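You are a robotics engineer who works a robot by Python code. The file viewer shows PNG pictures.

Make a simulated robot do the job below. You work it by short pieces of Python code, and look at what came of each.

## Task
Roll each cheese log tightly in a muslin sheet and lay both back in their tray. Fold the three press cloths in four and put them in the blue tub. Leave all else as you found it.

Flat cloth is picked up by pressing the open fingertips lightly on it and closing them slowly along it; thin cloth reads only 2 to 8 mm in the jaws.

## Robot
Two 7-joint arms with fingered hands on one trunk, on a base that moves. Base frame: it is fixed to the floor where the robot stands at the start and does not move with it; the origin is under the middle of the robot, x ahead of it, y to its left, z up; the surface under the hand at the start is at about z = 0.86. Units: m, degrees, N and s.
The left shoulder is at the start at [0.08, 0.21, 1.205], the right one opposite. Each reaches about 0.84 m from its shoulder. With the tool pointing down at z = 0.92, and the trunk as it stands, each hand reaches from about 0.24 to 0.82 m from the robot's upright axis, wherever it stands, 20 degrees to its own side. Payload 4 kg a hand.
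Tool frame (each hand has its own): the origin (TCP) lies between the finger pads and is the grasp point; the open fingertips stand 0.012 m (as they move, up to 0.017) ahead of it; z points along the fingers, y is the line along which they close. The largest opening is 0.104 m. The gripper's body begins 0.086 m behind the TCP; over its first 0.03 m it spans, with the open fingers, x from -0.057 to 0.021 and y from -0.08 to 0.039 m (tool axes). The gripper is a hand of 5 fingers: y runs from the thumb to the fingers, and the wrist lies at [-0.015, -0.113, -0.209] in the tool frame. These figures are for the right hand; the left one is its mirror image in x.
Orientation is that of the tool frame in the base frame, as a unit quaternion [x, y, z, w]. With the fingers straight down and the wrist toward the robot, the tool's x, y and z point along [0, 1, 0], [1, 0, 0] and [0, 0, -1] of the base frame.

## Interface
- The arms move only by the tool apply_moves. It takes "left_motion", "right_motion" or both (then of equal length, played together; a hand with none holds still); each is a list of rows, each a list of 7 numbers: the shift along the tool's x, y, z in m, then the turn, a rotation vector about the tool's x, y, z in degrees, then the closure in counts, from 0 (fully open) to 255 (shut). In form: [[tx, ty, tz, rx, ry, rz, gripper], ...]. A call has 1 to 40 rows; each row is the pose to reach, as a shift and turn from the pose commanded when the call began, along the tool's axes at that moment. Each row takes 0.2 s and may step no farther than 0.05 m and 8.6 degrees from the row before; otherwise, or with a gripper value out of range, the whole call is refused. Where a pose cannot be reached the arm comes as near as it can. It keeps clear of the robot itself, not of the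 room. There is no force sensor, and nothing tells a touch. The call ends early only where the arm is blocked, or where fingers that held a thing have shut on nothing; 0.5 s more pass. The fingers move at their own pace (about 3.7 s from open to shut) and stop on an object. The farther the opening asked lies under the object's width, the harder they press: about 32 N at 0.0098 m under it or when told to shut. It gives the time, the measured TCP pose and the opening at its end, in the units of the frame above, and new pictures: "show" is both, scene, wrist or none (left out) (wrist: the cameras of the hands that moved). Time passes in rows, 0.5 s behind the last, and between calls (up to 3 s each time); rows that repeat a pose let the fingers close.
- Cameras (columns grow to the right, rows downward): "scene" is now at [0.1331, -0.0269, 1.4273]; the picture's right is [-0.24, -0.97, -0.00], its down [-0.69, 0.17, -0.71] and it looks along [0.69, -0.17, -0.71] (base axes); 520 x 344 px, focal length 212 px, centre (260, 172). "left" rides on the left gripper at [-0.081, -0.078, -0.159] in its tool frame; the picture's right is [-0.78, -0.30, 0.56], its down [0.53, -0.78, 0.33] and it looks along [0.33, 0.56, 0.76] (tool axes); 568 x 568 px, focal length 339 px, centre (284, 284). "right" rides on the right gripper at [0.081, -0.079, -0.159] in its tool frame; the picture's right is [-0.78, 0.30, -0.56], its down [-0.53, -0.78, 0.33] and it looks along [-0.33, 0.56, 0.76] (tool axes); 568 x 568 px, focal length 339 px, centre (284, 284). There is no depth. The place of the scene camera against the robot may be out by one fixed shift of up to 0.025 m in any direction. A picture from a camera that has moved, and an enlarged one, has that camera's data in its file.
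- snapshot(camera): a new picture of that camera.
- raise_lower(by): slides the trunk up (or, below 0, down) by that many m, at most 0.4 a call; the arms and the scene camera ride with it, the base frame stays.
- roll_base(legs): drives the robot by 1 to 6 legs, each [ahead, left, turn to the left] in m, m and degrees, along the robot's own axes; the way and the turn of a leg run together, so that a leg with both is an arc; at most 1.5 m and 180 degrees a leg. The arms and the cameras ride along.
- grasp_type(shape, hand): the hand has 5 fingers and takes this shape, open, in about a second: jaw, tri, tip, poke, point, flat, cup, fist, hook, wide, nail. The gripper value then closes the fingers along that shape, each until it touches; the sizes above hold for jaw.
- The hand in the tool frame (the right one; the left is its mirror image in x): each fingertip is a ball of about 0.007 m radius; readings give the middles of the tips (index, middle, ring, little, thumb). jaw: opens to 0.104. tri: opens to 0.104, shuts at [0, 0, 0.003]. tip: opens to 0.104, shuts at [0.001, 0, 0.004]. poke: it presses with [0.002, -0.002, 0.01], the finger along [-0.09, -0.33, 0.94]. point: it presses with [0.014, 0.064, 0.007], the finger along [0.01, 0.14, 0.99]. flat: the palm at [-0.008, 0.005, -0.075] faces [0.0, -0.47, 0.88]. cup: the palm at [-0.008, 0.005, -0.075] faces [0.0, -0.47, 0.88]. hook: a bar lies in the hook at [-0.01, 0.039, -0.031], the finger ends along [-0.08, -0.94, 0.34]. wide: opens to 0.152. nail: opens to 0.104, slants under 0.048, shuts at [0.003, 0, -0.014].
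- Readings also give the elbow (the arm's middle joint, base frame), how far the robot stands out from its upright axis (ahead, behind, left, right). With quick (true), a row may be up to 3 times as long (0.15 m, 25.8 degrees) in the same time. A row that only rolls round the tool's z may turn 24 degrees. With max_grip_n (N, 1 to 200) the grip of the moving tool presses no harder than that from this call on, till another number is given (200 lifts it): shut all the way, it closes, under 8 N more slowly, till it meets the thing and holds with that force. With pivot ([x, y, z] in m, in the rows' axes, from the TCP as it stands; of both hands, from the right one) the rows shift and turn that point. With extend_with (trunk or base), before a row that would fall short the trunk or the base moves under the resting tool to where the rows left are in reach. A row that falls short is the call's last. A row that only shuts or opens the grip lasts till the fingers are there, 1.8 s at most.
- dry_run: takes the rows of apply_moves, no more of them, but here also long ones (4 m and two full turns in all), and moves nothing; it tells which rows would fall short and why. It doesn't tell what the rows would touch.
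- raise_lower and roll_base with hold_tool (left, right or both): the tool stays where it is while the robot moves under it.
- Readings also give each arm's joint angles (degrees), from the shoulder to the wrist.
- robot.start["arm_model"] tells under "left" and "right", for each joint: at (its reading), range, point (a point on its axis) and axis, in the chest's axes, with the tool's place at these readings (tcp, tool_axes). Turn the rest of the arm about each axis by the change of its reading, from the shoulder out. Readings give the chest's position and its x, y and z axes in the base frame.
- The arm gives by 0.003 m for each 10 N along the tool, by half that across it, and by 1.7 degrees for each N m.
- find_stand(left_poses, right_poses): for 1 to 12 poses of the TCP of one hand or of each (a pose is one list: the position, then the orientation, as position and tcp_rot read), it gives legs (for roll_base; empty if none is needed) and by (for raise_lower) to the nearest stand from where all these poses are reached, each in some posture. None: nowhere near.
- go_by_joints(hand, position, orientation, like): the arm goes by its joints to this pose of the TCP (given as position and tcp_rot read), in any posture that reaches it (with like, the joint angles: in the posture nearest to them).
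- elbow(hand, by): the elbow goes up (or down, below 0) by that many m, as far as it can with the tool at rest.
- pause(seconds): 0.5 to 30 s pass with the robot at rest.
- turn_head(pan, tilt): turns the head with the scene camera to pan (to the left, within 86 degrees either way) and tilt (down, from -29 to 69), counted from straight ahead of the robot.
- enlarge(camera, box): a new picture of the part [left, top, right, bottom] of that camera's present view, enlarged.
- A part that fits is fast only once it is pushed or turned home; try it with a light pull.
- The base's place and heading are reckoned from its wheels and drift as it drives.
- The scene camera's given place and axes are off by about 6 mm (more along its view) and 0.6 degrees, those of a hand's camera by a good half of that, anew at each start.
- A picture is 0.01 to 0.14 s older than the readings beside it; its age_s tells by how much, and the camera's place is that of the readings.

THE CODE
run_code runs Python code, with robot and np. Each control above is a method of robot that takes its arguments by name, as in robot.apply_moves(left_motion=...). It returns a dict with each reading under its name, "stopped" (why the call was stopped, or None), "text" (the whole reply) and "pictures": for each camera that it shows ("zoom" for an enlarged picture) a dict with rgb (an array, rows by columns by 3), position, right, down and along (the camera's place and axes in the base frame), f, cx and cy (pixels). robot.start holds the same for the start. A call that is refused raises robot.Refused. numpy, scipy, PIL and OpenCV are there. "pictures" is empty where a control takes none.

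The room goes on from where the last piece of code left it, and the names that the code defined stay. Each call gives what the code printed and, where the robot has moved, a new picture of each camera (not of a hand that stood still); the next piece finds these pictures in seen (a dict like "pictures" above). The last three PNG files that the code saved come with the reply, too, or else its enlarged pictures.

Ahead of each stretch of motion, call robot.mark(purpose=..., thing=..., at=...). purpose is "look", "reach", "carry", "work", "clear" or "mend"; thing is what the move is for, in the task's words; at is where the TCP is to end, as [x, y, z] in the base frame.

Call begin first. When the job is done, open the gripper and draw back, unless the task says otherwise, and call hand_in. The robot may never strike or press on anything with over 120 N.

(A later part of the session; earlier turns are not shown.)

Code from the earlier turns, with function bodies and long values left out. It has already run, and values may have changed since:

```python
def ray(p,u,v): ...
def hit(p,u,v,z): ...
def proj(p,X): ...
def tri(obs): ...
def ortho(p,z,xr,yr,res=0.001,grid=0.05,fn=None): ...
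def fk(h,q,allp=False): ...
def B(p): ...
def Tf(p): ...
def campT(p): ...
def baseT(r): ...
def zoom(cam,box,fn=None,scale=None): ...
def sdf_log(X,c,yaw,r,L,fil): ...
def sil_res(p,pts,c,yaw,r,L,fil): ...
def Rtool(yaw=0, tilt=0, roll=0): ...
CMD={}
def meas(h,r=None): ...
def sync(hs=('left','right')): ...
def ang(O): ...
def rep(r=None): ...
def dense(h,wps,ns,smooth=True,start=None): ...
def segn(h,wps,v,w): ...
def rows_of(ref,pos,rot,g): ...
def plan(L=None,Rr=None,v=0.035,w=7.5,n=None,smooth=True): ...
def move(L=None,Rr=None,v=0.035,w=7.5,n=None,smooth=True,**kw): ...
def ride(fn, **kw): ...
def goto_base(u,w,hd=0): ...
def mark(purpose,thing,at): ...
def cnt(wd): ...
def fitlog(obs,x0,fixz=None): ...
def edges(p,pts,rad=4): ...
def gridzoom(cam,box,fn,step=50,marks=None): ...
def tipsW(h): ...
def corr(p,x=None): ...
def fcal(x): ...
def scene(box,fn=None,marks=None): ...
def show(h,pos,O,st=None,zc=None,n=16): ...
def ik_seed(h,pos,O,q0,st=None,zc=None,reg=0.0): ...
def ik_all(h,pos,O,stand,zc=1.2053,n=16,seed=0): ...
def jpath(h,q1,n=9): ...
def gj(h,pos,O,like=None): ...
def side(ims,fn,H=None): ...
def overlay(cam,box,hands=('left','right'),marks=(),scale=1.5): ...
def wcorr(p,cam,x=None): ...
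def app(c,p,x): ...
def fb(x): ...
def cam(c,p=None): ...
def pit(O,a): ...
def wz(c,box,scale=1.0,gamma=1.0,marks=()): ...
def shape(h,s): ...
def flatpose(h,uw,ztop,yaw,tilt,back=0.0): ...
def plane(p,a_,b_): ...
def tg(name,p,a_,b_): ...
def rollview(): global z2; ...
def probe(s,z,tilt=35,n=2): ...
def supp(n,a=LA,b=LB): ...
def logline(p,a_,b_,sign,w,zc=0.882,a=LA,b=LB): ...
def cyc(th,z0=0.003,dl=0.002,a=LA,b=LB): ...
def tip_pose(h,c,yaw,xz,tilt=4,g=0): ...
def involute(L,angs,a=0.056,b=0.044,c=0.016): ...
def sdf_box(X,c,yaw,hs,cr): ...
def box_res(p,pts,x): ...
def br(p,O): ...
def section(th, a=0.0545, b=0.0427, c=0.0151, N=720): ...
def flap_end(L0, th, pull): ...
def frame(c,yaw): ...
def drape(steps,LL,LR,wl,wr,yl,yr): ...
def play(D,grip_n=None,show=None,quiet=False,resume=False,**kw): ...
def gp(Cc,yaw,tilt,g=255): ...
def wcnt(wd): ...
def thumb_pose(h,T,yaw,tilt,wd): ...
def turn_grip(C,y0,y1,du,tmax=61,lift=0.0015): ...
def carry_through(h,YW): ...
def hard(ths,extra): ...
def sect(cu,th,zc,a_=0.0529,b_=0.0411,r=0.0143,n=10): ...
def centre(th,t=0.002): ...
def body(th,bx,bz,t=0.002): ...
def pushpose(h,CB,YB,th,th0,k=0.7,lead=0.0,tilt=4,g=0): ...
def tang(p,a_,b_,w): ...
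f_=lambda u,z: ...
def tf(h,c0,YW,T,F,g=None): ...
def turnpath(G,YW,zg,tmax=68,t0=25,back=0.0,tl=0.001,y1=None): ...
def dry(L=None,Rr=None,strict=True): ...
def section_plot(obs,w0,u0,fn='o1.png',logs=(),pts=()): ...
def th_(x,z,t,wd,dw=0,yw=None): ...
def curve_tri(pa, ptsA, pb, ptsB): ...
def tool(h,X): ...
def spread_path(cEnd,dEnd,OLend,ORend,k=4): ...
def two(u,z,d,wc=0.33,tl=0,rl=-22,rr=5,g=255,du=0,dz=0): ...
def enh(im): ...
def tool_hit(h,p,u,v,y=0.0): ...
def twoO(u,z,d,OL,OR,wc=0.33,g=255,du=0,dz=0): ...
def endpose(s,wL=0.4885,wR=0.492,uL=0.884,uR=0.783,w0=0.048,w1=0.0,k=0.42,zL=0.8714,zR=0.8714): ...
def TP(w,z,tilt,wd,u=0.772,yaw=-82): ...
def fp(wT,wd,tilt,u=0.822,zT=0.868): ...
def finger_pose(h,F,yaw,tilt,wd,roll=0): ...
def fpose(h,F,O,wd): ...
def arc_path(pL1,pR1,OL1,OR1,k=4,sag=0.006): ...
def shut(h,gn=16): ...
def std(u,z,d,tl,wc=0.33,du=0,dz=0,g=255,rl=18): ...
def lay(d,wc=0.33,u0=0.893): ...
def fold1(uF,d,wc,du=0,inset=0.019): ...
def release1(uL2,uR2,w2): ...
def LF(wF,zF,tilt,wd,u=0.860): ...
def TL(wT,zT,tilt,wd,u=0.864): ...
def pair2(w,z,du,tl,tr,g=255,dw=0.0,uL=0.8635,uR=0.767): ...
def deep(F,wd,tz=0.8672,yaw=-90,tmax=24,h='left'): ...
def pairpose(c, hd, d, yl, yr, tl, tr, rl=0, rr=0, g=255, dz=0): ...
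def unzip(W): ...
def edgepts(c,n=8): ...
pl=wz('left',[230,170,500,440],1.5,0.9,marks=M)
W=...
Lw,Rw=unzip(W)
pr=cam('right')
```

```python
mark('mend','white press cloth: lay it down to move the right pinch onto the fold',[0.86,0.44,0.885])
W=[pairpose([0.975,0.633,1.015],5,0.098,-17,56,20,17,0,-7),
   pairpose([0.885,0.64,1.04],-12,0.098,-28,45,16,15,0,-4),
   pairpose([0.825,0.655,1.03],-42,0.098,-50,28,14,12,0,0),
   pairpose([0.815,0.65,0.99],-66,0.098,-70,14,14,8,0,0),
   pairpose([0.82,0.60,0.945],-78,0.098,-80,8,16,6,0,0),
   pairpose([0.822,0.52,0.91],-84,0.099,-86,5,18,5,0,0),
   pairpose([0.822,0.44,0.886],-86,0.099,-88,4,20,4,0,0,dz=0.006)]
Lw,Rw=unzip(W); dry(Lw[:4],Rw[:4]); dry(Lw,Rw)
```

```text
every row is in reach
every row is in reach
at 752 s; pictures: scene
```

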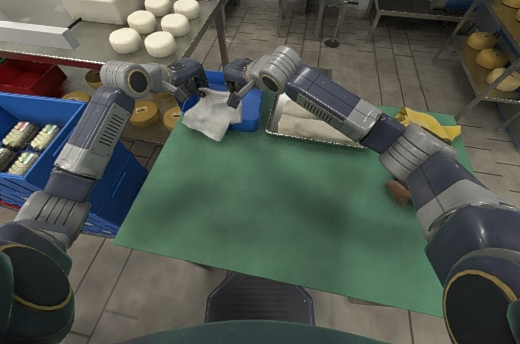

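```python
for i in (3,4,5,6):
    Lw[i]=(Lw[i][0]+[-0.008,0,0],)+Lw[i][1:]; Rw[i]=(Rw[i][0]+[-0.008,0,0],)+Rw[i][1:]
move(Lw,Rw,n=[4,4,5,4,3,4,4])
ps=scene([180,90,300,190],'z5.png')
```

```text
t=758.5 stopped: None base [ 0.4089  0.3828 11.8   ] chest z 1.206
  left [0.8632 0.4422 0.8883] ytr [-87.8  19.9   0.2] err mm [-0.2 -1.2 -0.7] w 0.0000 elbow [0.6  0.75 1.  ] q [ 25  47 -64  75  94 -72 -69]
  right [0.7644 0.436  0.8837] ytr [3.9 4.  0.3] err mm [-0.2 -0.6  0.7] w 0.0044 elbow [0.74 0.14 0.99] q [  22   44  -99  120    3 -110   90]
at 759 s; pictures: scene, right, left, z5.png
```

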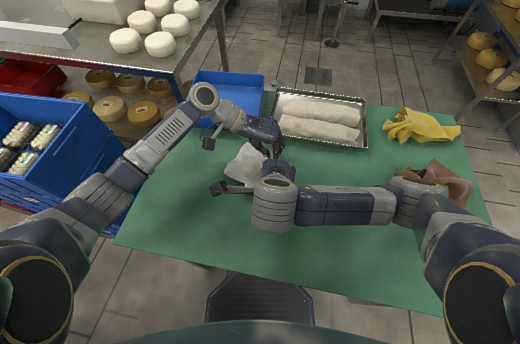

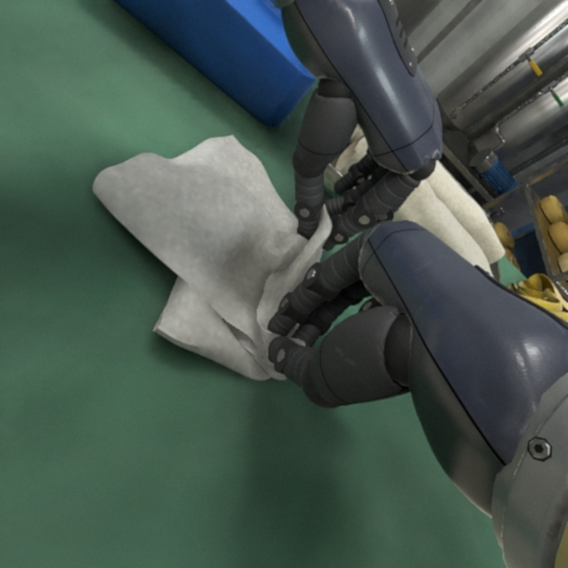

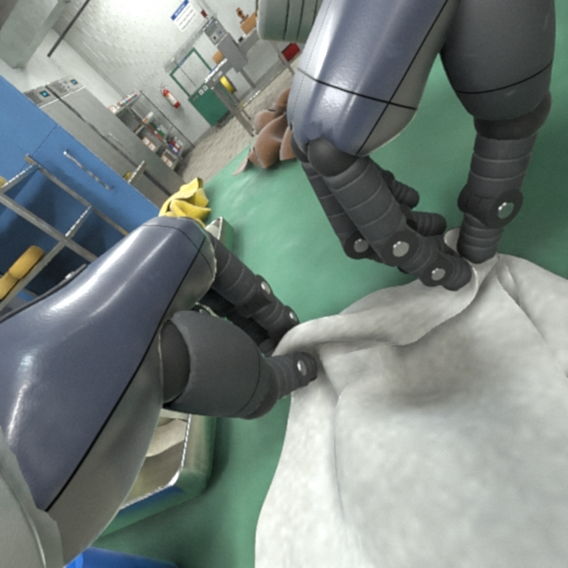

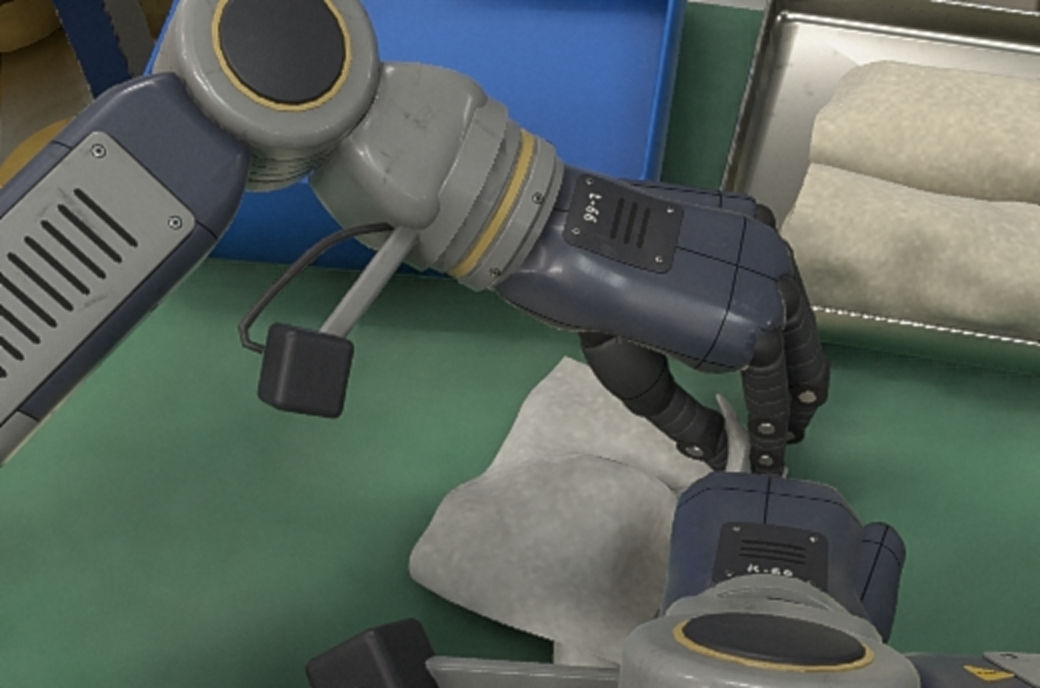

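```python
pr=wz('right',[80,120,360,400],2.0,1.0)
side([pr['rgb']],'z6.png')
for nm,(x,y) in dict(far=(566,357),lobe1=(411,565),dent=(483,475)).items(): print(nm,np.round(hit(ps,x,y,0.866),3))
p0=cam('right')
for nm,(x,y) in dict(far=(232,136),lobe1=(94,187),lobe2=(153,331),x=(178,276),b=(265,380),d=(168,158)).items(): print(nm,np.round(hit(p0,x,y,0.866),3))
print(tri([(ps,566,357),(p0,232,136)]),tri([(ps,411,565),(p0,94,187)]))
```

```text
far [0.913 0.535 0.866]
lobe1 [0.794 0.572 0.866]
dent [0.844 0.555 0.866]
far [0.905 0.536 0.866]
lobe1 [0.788 0.569 0.866]
lobe2 [0.738 0.501 0.866]
x [0.773 0.506 0.866]
b [0.749 0.432 0.866]
d [0.841 0.555 0.866]
(array([0.9225, 0.5375, 0.8537]), [array([-0.1, -0.1]), array([0., 0.])]) (array([0.8117, 0.5811, 0.8327]), [array([2.6, 0.5]), array([-1.6, -1.4])])
at 759 s; pictures: z6.png
```

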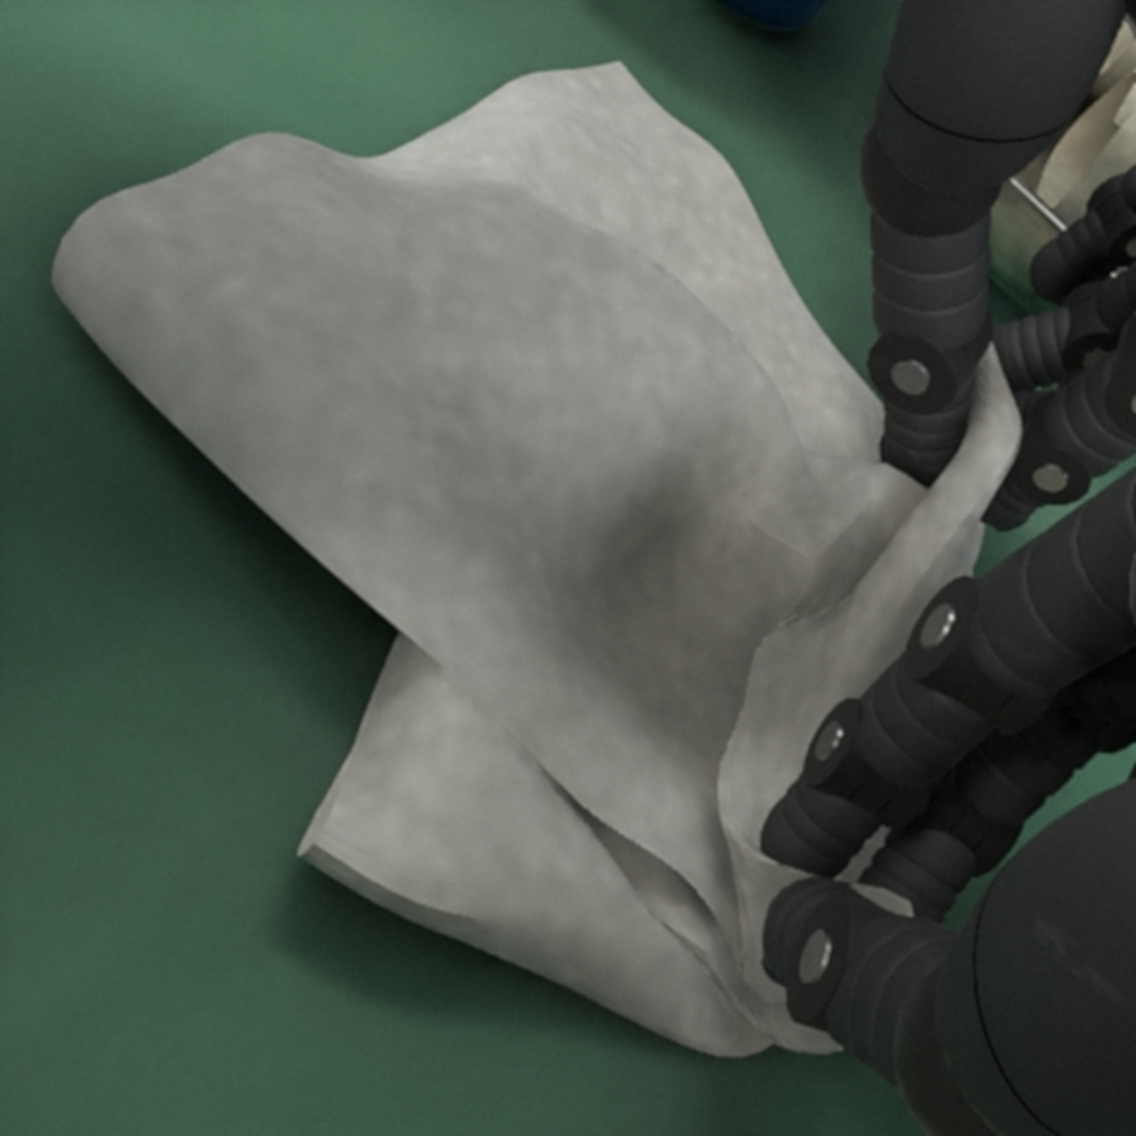

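```python
pR,OR=CMD['right']
Rw=[(pR+[-0.002,0,0.001],OR,wcnt(0.026)),(pR+[-0.008,-0.004,0.025],Rtool(8,4),wcnt(0.03)),(pR+[-0.012,0.0,0.05],Rtool(14,4),wcnt(0.03))]
dry(None,Rw)
move(Rr=Rw,n=[5,3,3])
pr=wz('right',[100,130,400,430],2.0,1.0)
pl=wz('left',[250,180,568,498],2.0,1.4)
side([pr['rgb'],pl['rgb']],'z7.png',900)
```

```text
every row is in reach
t=761.9 stopped: None base [ 0.4089  0.3828 11.8   ] chest z 1.206
  left [0.8637 0.4433 0.889 ] ytr [-87.8  19.9   0.2] err mm [ 0.3 -0.2  0. ] w 0.0000 elbow [0.6  0.75 1.  ] q [ 26  47 -64  75  94 -73 -69]
  right [0.7528 0.4364 0.933 ] ytr [14.1  4.1  0.1] err mm [ 0.2 -0.1  0. ] w 0.0303 elbow [0.75 0.15 1.01] q [  20   49  -92  128   10 -112   82]
at 762 s; pictures: scene, right, z7.png
```

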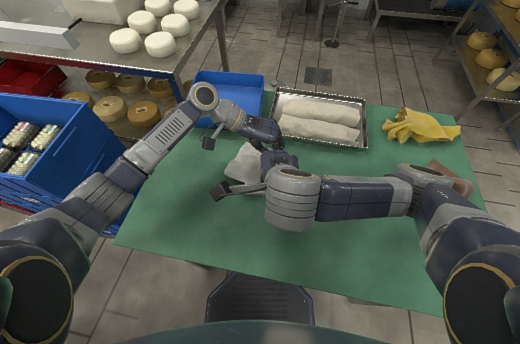

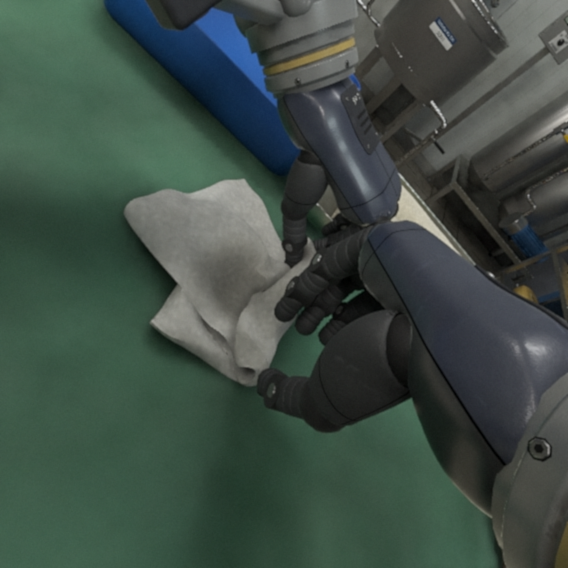

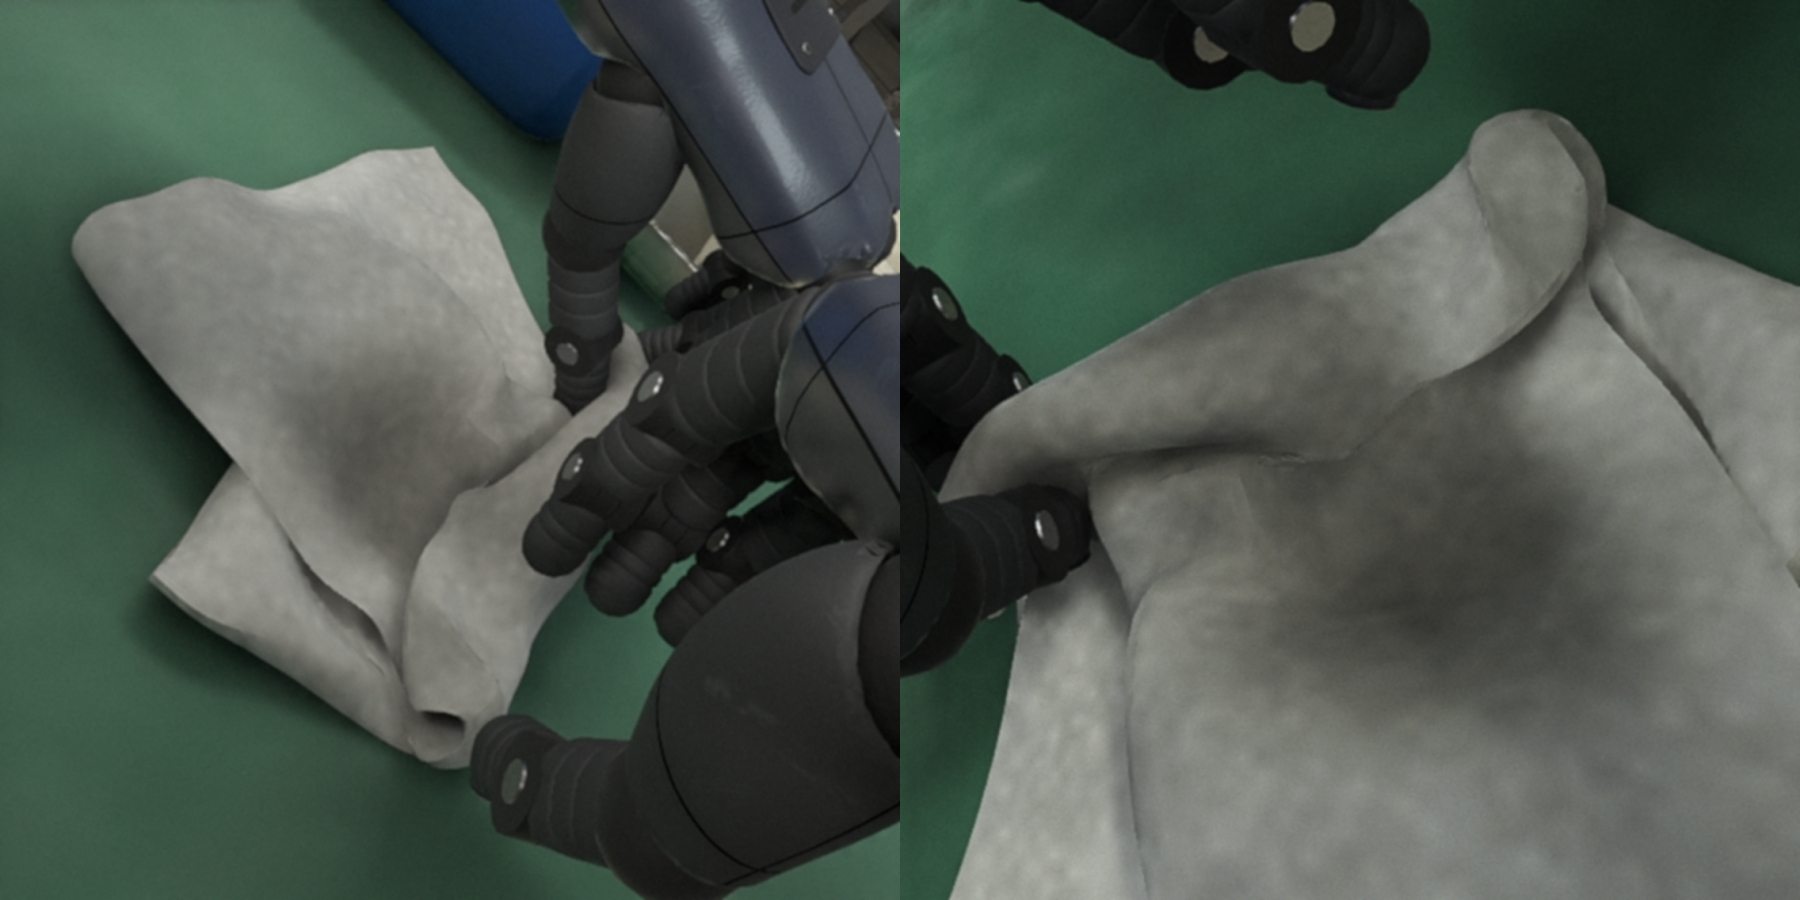

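```python
k=1136/900
polyL=np.array([(470,165),(567,160),(580,125),(620,108),(660,118),(695,155),(707,205)])[1:]*k
curve_tri(pr,[(420*k,712*k),(445*k,712*k),(466*k,722*k),(470*k,745*k),(445*k,768*k)],pl,polyL)
print('edge of flute')
curve_tri(pr,[(405*k,640*k),(415*k,565*k),(465*k,492*k)],pl,np.array([(690,230),(670,280),(610,335),(520,388),(447,457),(370,452),(200,460)])*k)
print('top flap edge')
curve_tri(pr,[(290*k,540*k),(340*k,595*k),(385*k,645*k)],pl,np.array([(688,265),(695,305),(750,370),(800,430),(880,545)])*k)
for nm,(x,y) in dict(l1=(72,250),x=(235,460),l2=(152,578),b=(415,755)).items(): print(nm,np.round(hit(pr,x*k,y*k,0.868),3))
```

```text
(530.1333333333333, 898.7022222222222) [0.7523 0.436  0.8798] err 0.2 [881. 210.]
(561.6888888888889, 898.7022222222222) [0.7529 0.4332 0.8866] err 0.2 [849. 166.]
(588.1955555555555, 911.3244444444443) [0.754  0.4281 0.8877] err 0.4 [817. 145.]
(593.2444444444444, 940.3555555555555) [0.7531 0.4228 0.8831] err 0.2 [815. 144.]
(561.6888888888889, 969.3866666666665) [0.7497 0.4214 0.8732] err 0.1 [857. 174.]
edge of flute
(511.2, 807.8222222222222) [0.7698 0.4462 0.8683] err 0.4 [814. 383.]
(523.8222222222222, 713.1555555555555) [0.78   0.4581 0.8795] err 0.2 [750. 434.]
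(586.9333333333333, 621.0133333333333) [0.8111 0.4588 0.8741] err 0.2 [540. 575.]
top flap edge
(366.0444444444444, 681.5999999999999) [0.7649 0.4836 0.8737] err 0.3 [1023.  562.]
(429.1555555555555, 751.0222222222221) [0.7645 0.4662 0.8718] err 0.2 [935. 453.]
(485.9555555555555, 814.1333333333333) [0.7632 0.4502 0.8715] err 0.2 [873. 362.]
l1 [0.784 0.567 0.868]
x [0.774 0.506 0.868]
l2 [0.739 0.499 0.868]
b [0.75  0.428 0.868]
at 762 s; pictures: none, as the robot has not moved
```

```python
mark('mend','white press cloth: regrip the near end of the fold',[0.765,0.432,0.876])
Rw=[(np.array([0.76,0.433,0.925]),Rtool(45,3),wcnt(0.032)),(np.array([0.764,0.432,0.905]),Rtool(72,2),wcnt(0.032)),(np.array([0.764,0.432,0.8765]),Rtool(74,2),wcnt(0.032))]
dry(None,Rw)
move(Rr=Rw,n=[4,4,3])
pr=wz('right',[170,220,400,450],1.5,1.0)
pl=wz('left',[330,150,568,388],1.5,1.3)
side([pr['rgb'],pl['rgb']],'z8.png',800)
```

```text
every row is in reach
t=765.3 stopped: None base [ 0.4089  0.3828 11.8   ] chest z 1.207
  left [0.8635 0.4429 0.8887] ytr [-87.8  19.9   0.2] err mm [ 0.2 -0.6 -0.3] w 0.0000 elbow [0.6  0.75 1.  ] q [ 26  47 -64  75  94 -72 -69]
  right [0.7637 0.4321 0.8761] ytr [73.8  2.  -0. ] err mm [-0.3  0.1 -0.4] w 0.0321 elbow [0.73 0.01 1.09] q [  51   65 -109  119   50  -49   15]
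at 765 s; pictures: scene, right, z8.png
```

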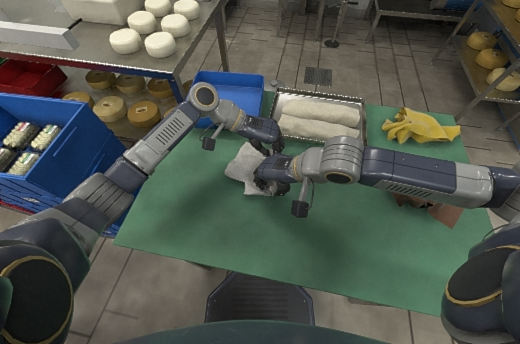

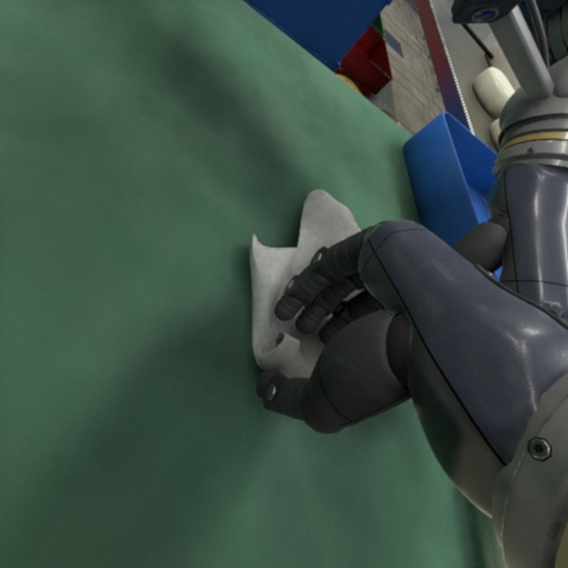

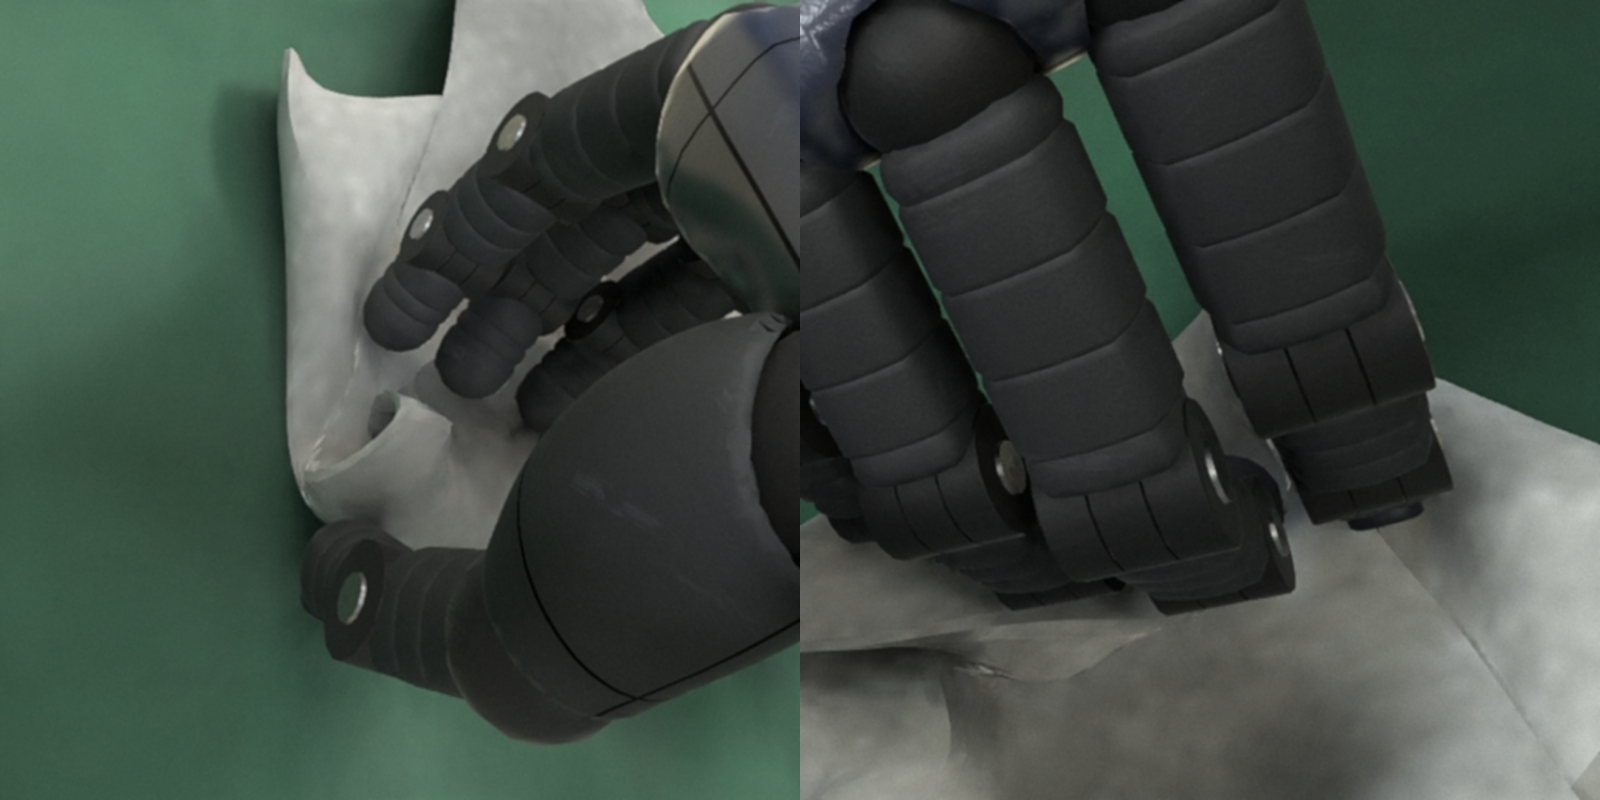

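```python
O=Rtool(74,2); y=O[:,1]
p0=np.array([0.766,0.4315,0.8738])
move(Rr=[(p0-0.004*y,O,wcnt(0.02)),(p0-0.008*y,O,255)],n=[3,4],grip_n=14,quiet=True)
shut('right',16)
pr=wz('right',[170,180,420,430],1.5,1.0)
pl=wz('left',[260,150,568,458],1.5,1.3)
side([pr['rgb'],pl['rgb']],'z9.png',800)
```

```text
width 0.0094 [[0.0051, 0.0119, 0.004], [-0.011, 0.0108, 0.0028], [-0.028, 0.0097, 0.0008], [-0.0419, 0.009, -0.0124], [0.0013, -0.0046, -0.0003]]
at 768 s; pictures: scene, right, z9.png
```

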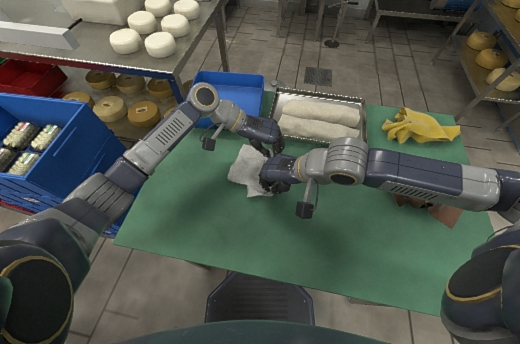

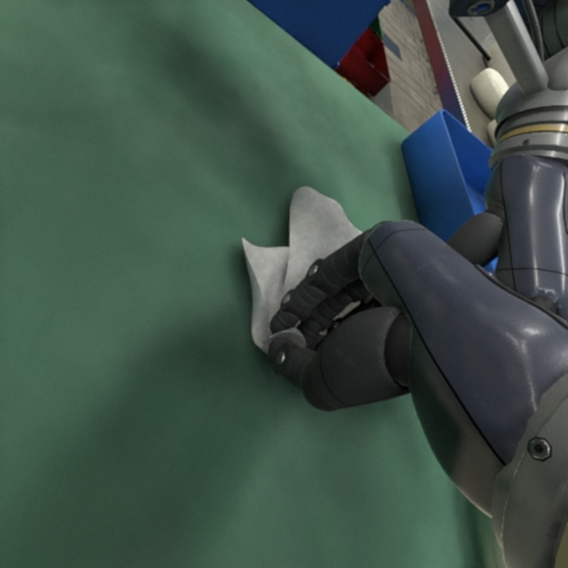

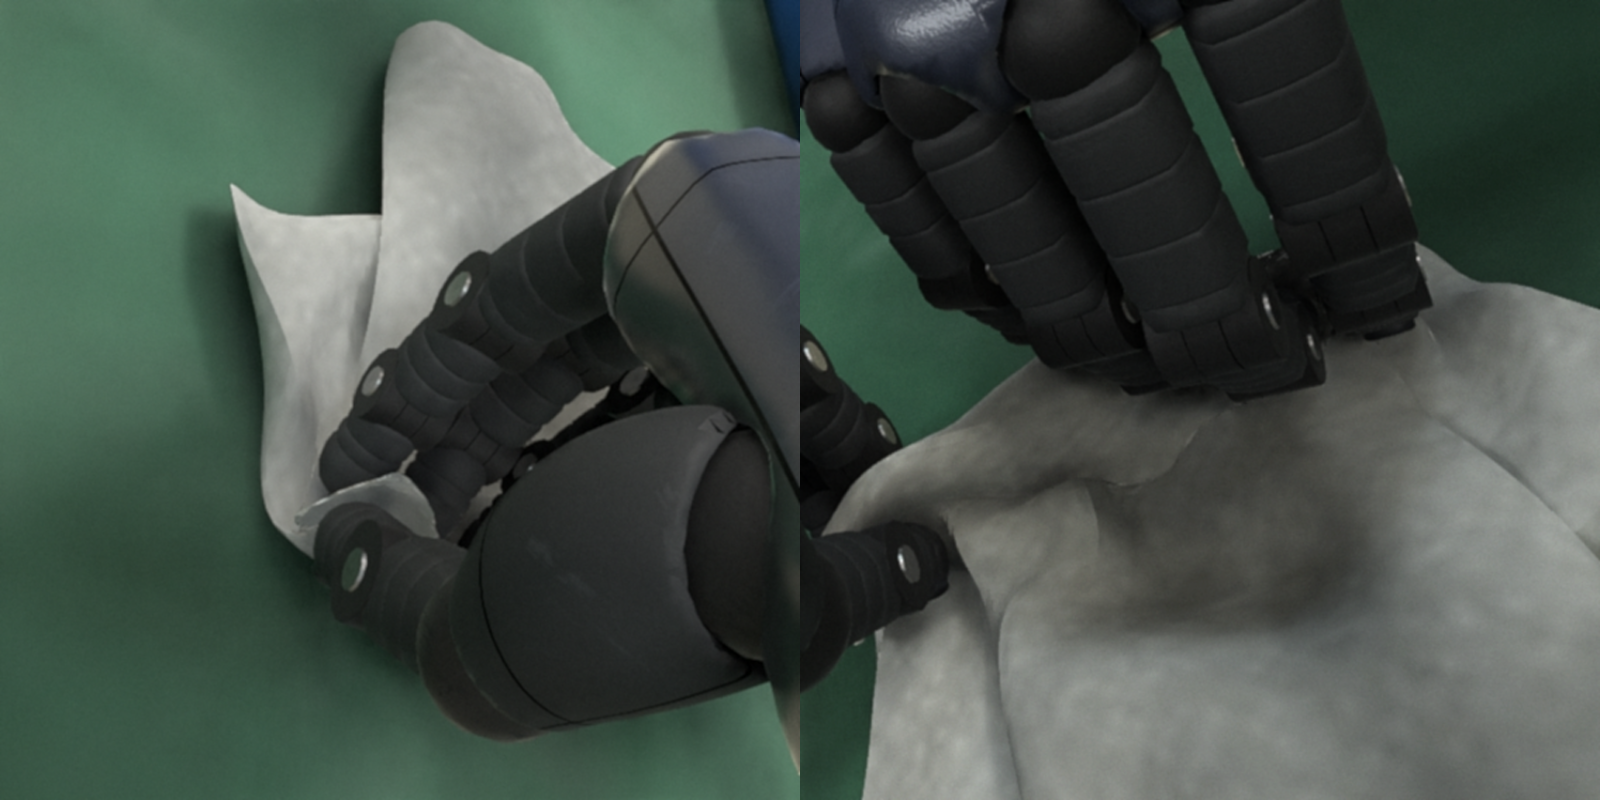

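```python
mark('carry','white press cloth',[0.85,0.56,1.03])
W=[pairpose([0.813,0.45,0.925],-79,0.103,-85,74,18,3,dz=0.006),pairpose([0.813,0.485,0.985],-72,0.105,-76,74,16,4),pairpose([0.812,0.525,1.03],-58,0.106,-62,74,14,6)]
Lw,Rw=unzip(W); dry(Lw,Rw)
move(Lw,Rw,n=[4,4,4])
ps=scene([170,70,300,180],'a1.png')
```

```text
every row is in reach
t=771.2 stopped: None base [ 0.4089  0.3828 11.8   ] chest z 1.207
  left [0.8561 0.5528 1.0302] ytr [-62.1  13.9   0. ] err mm [-0.8 -0.3  0.2] w 0.0000 elbow [0.57 0.83 1.04] q [ 44  59 -59  99  87 -78 -31]
  right [0.7669 0.4989 1.0309] ytr [74.2  6.2  0.1] err mm [-0.1  2.   0.9] w 0.0065 elbow [0.8  0.08 1.16] q [ 32  82 -80 119  70 -63  26]
at 771 s; pictures: scene, right, left, a1.png
```

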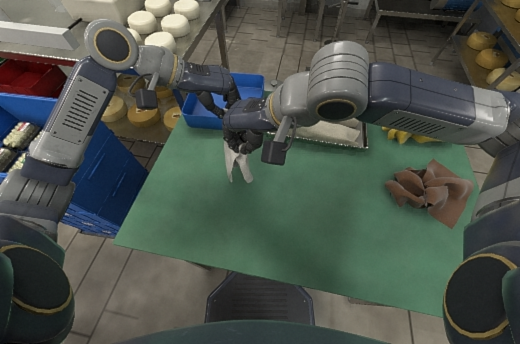

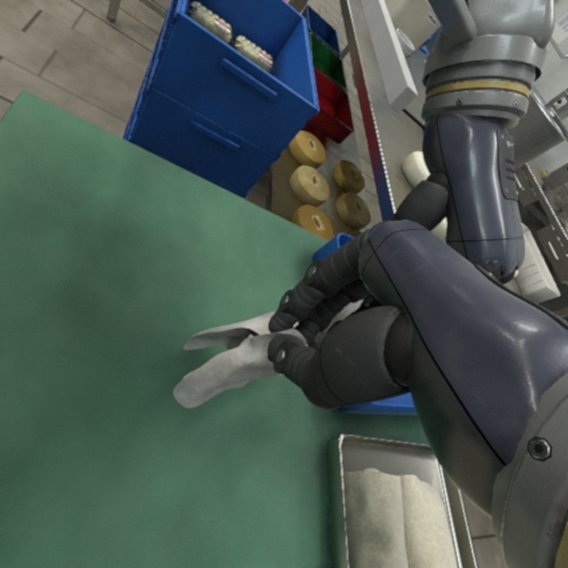

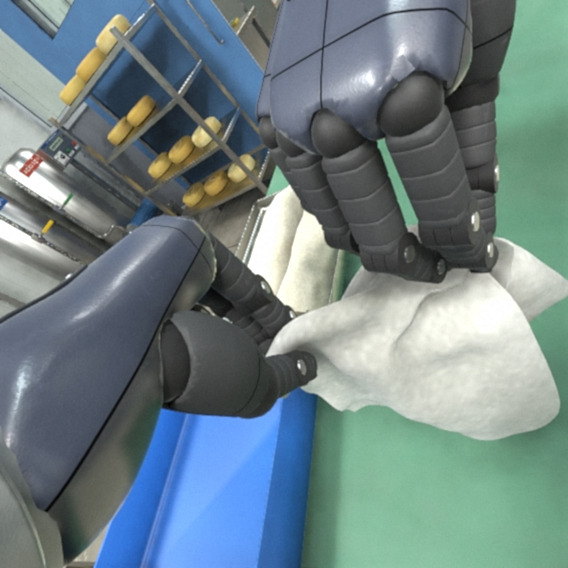

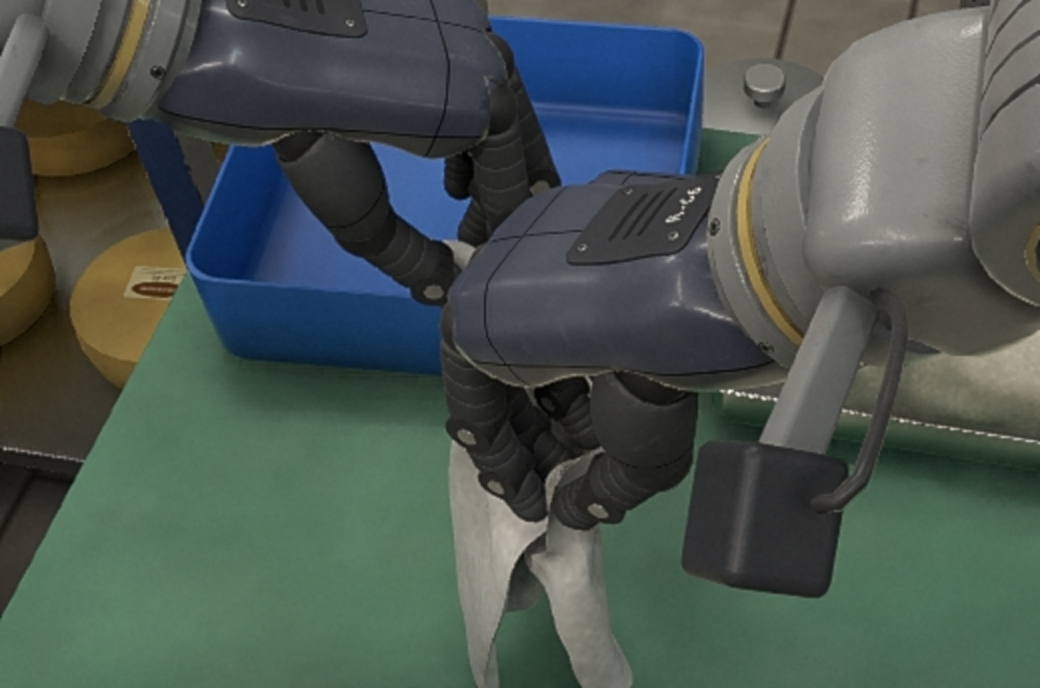

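```python
show('right',np.array([1.107,0.594,0.895]),Rtool(76,12,-20))
show('left',np.array([1.098,0.69,0.895]),Rtool(-8,22,0))
W=[pairpose([0.825,0.565,1.032],-36,0.103,-42,75,14,7,0,-6),pairpose([0.845,0.60,1.025],-14,0.100,-23,76,14,8,0,-12),pairpose([0.868,0.622,1.005],5,0.098,-8,77,15,9,0,-16)]
Lw,Rw=unzip(W); dry(Lw,Rw)
mark('carry','white press cloth to the blue tub',[1.10,0.69,0.895])
move(Lw,Rw,n=[4,4,4])
ps=scene([160,60,290,170],'a2.png')
```

```text
right [1.107 0.594 0.895] 16
    [ -4.  72. -73.  25.  96. -34. -62.] [0.81 0.25 1.11]
    [ -5.  70. -61.  25.  84. -37. -62.] [0.8  0.26 1.09]
    [ -7.  67. -45.  25.  70. -40. -64.] [0.79 0.27 1.08]
    [-19.  64.  12.  25.  26. -48. -74.] [0.75 0.33 1.06]
left [1.098 0.69  0.895] 16
    [  8.  46. -11.  53.  32. -43. -28.] [0.63 0.68 0.98]
    [ 17.  48. -32.  53.  39. -39. -19.] [0.62 0.72 0.99]
    [ 26.  55. -58.  53.  50. -32.  -6.] [0.62 0.77 1.03]
    [ 29.  60. -70.  53.  55. -28.   0.] [0.62 0.79 1.05]
every row is in reach
t=775.5 stopped: None base [ 0.4089  0.3828 11.8   ] chest z 1.204
  left [0.8655 0.6672 1.0063] ytr [-8.1 15.6 -0.6] err mm [ 1.8 -3.6  1.3] w 0.0000 elbow [0.49 0.82 0.99] q [ 60  47 -65 118  42 -75  14]
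  right [0.8659 0.5786 1.0051] ytr [ 78.2   9.1 -15.3] err mm [-6.3  5.5  0.1] w 0.0049 elbow [0.82 0.14 1.16] q [ 18  82 -86  98  58 -53  14]
at 776 s; pictures: scene, right, left, a2.png
```

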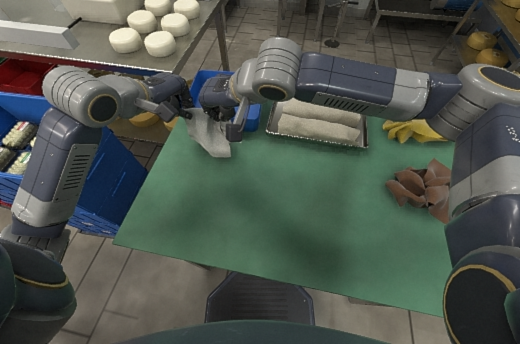

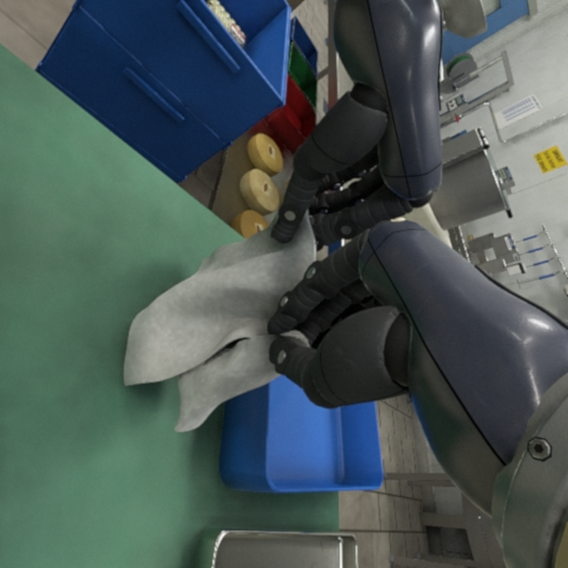

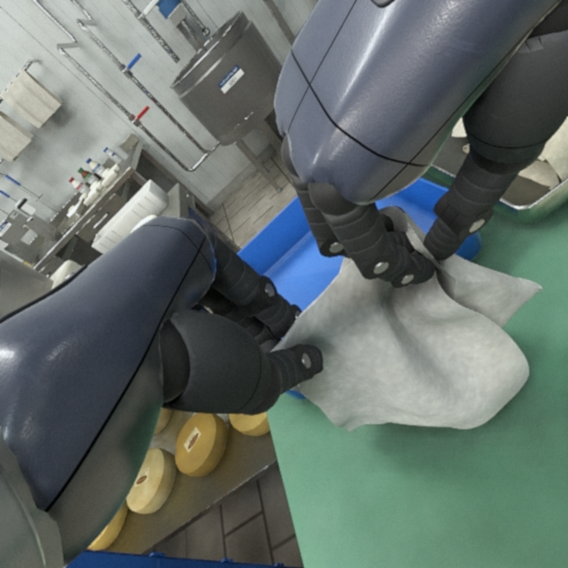

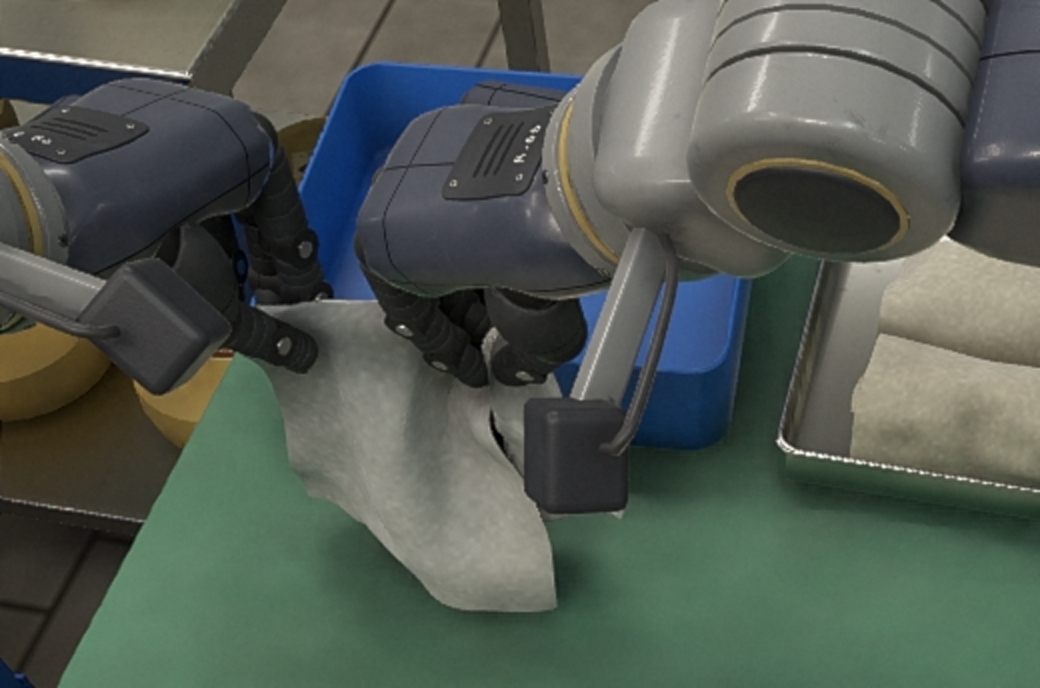

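```python
W=[pairpose([0.875,0.625,0.997],7,0.086,-8,80,15,9,0,-16),pairpose([0.90,0.630,0.985],7,0.086,-8,80,17,10,0,-16),pairpose([0.955,0.636,0.98],7,0.086,-8,79,19,11,0,-18),pairpose([1.005,0.640,0.962],7,0.086,-8,78,21,12,0,-19)]
Lw,Rw=unzip(W); dry(Lw,Rw)
move(Lw,Rw,n=[2,2,4,4])
ps=scene([172,62,278,148],'a3.png')
```

```text
every row is in reach
t=780.0 stopped: None base [ 0.4089  0.3828 11.8   ] chest z 1.206
  left [1.0003 0.6817 0.9636] ytr [-7.8 21.3 -0.2] err mm [ 0.5 -1.   1.6] w 0.0000 elbow [0.55 0.8  1.  ] q [ 44  50 -63  89  39 -52   8]
  right [1.0061 0.6014 0.9622] ytr [ 78.3  12.1 -18.8] err mm [-4.1  4.1  0.2] w 0.0051 elbow [0.82 0.18 1.14] q [ 12  78 -86  67  73 -37 -19]
at 780 s; pictures: scene, right, left, a3.png
```

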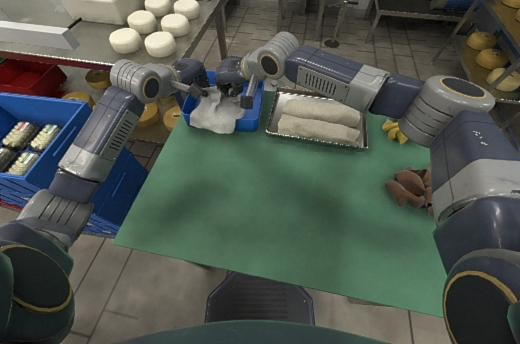

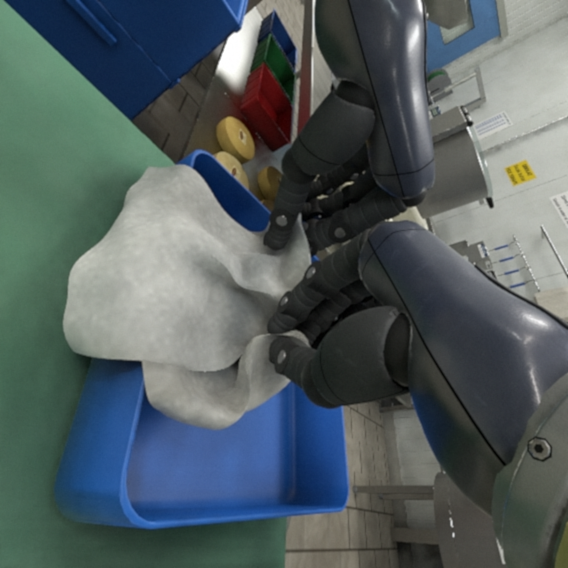

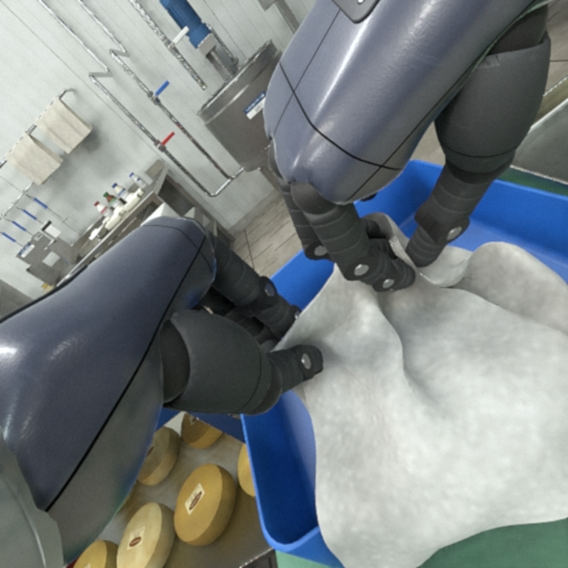

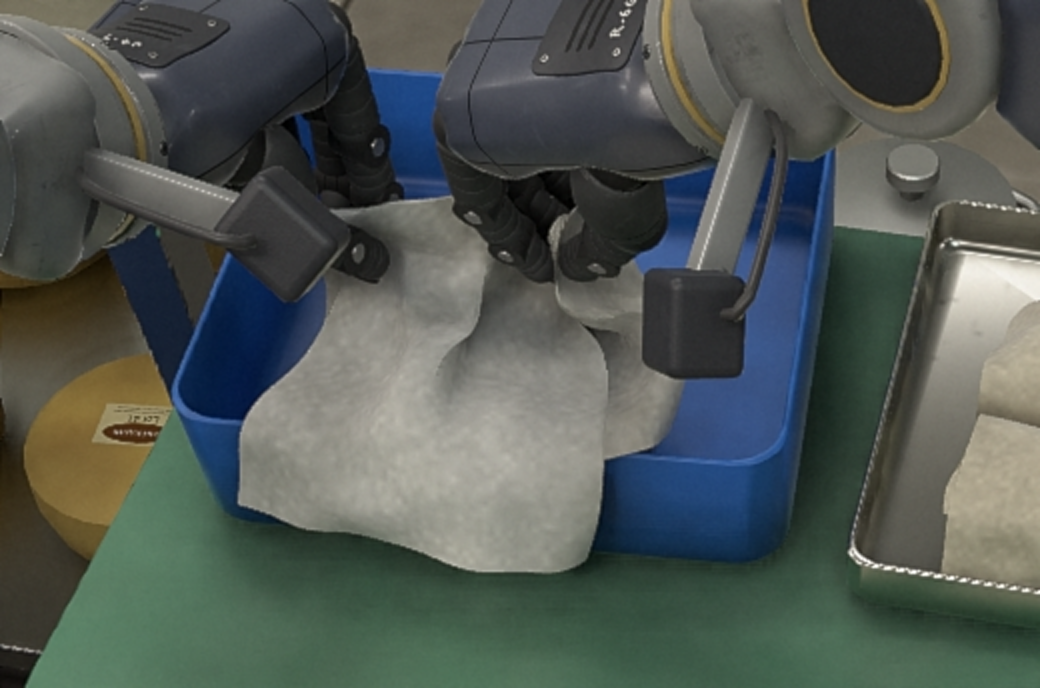

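```python
W=[pairpose([1.04,0.642,0.93],7,0.080,-8,78,22,12,0,-20),pairpose([1.075,0.645,0.903],7,0.079,-8,78,22,12,0,-20),pairpose([1.10,0.648,0.891],7,0.079,-8,78,22,12,0,-20)]
Lw,Rw=unzip(W); dry(Lw,Rw)
move(Lw,Rw,n=[3,3,3])
ps=scene([172,62,278,148],'a4.png')
```

```text
every row is in reach
t=782.6 stopped: None base [ 0.4089  0.3828 11.8   ] chest z 1.206
  left [1.0965 0.6877 0.8934] ytr [-7.8 22.3 -0.2] err mm [1.3 0.5 2.4] w 0.0000 elbow [0.62 0.78 1.03] q [ 28  55 -61  57  47 -32  -1]
  right [1.1029 0.6123 0.8906] ytr [ 78.2  11.9 -19.4] err mm [-1.9  3.5 -0.4] w 0.0049 elbow [0.81 0.26 1.11] q [ -5  72 -70  24  95 -35 -65]
at 783 s; pictures: scene, right, left, a4.png
```

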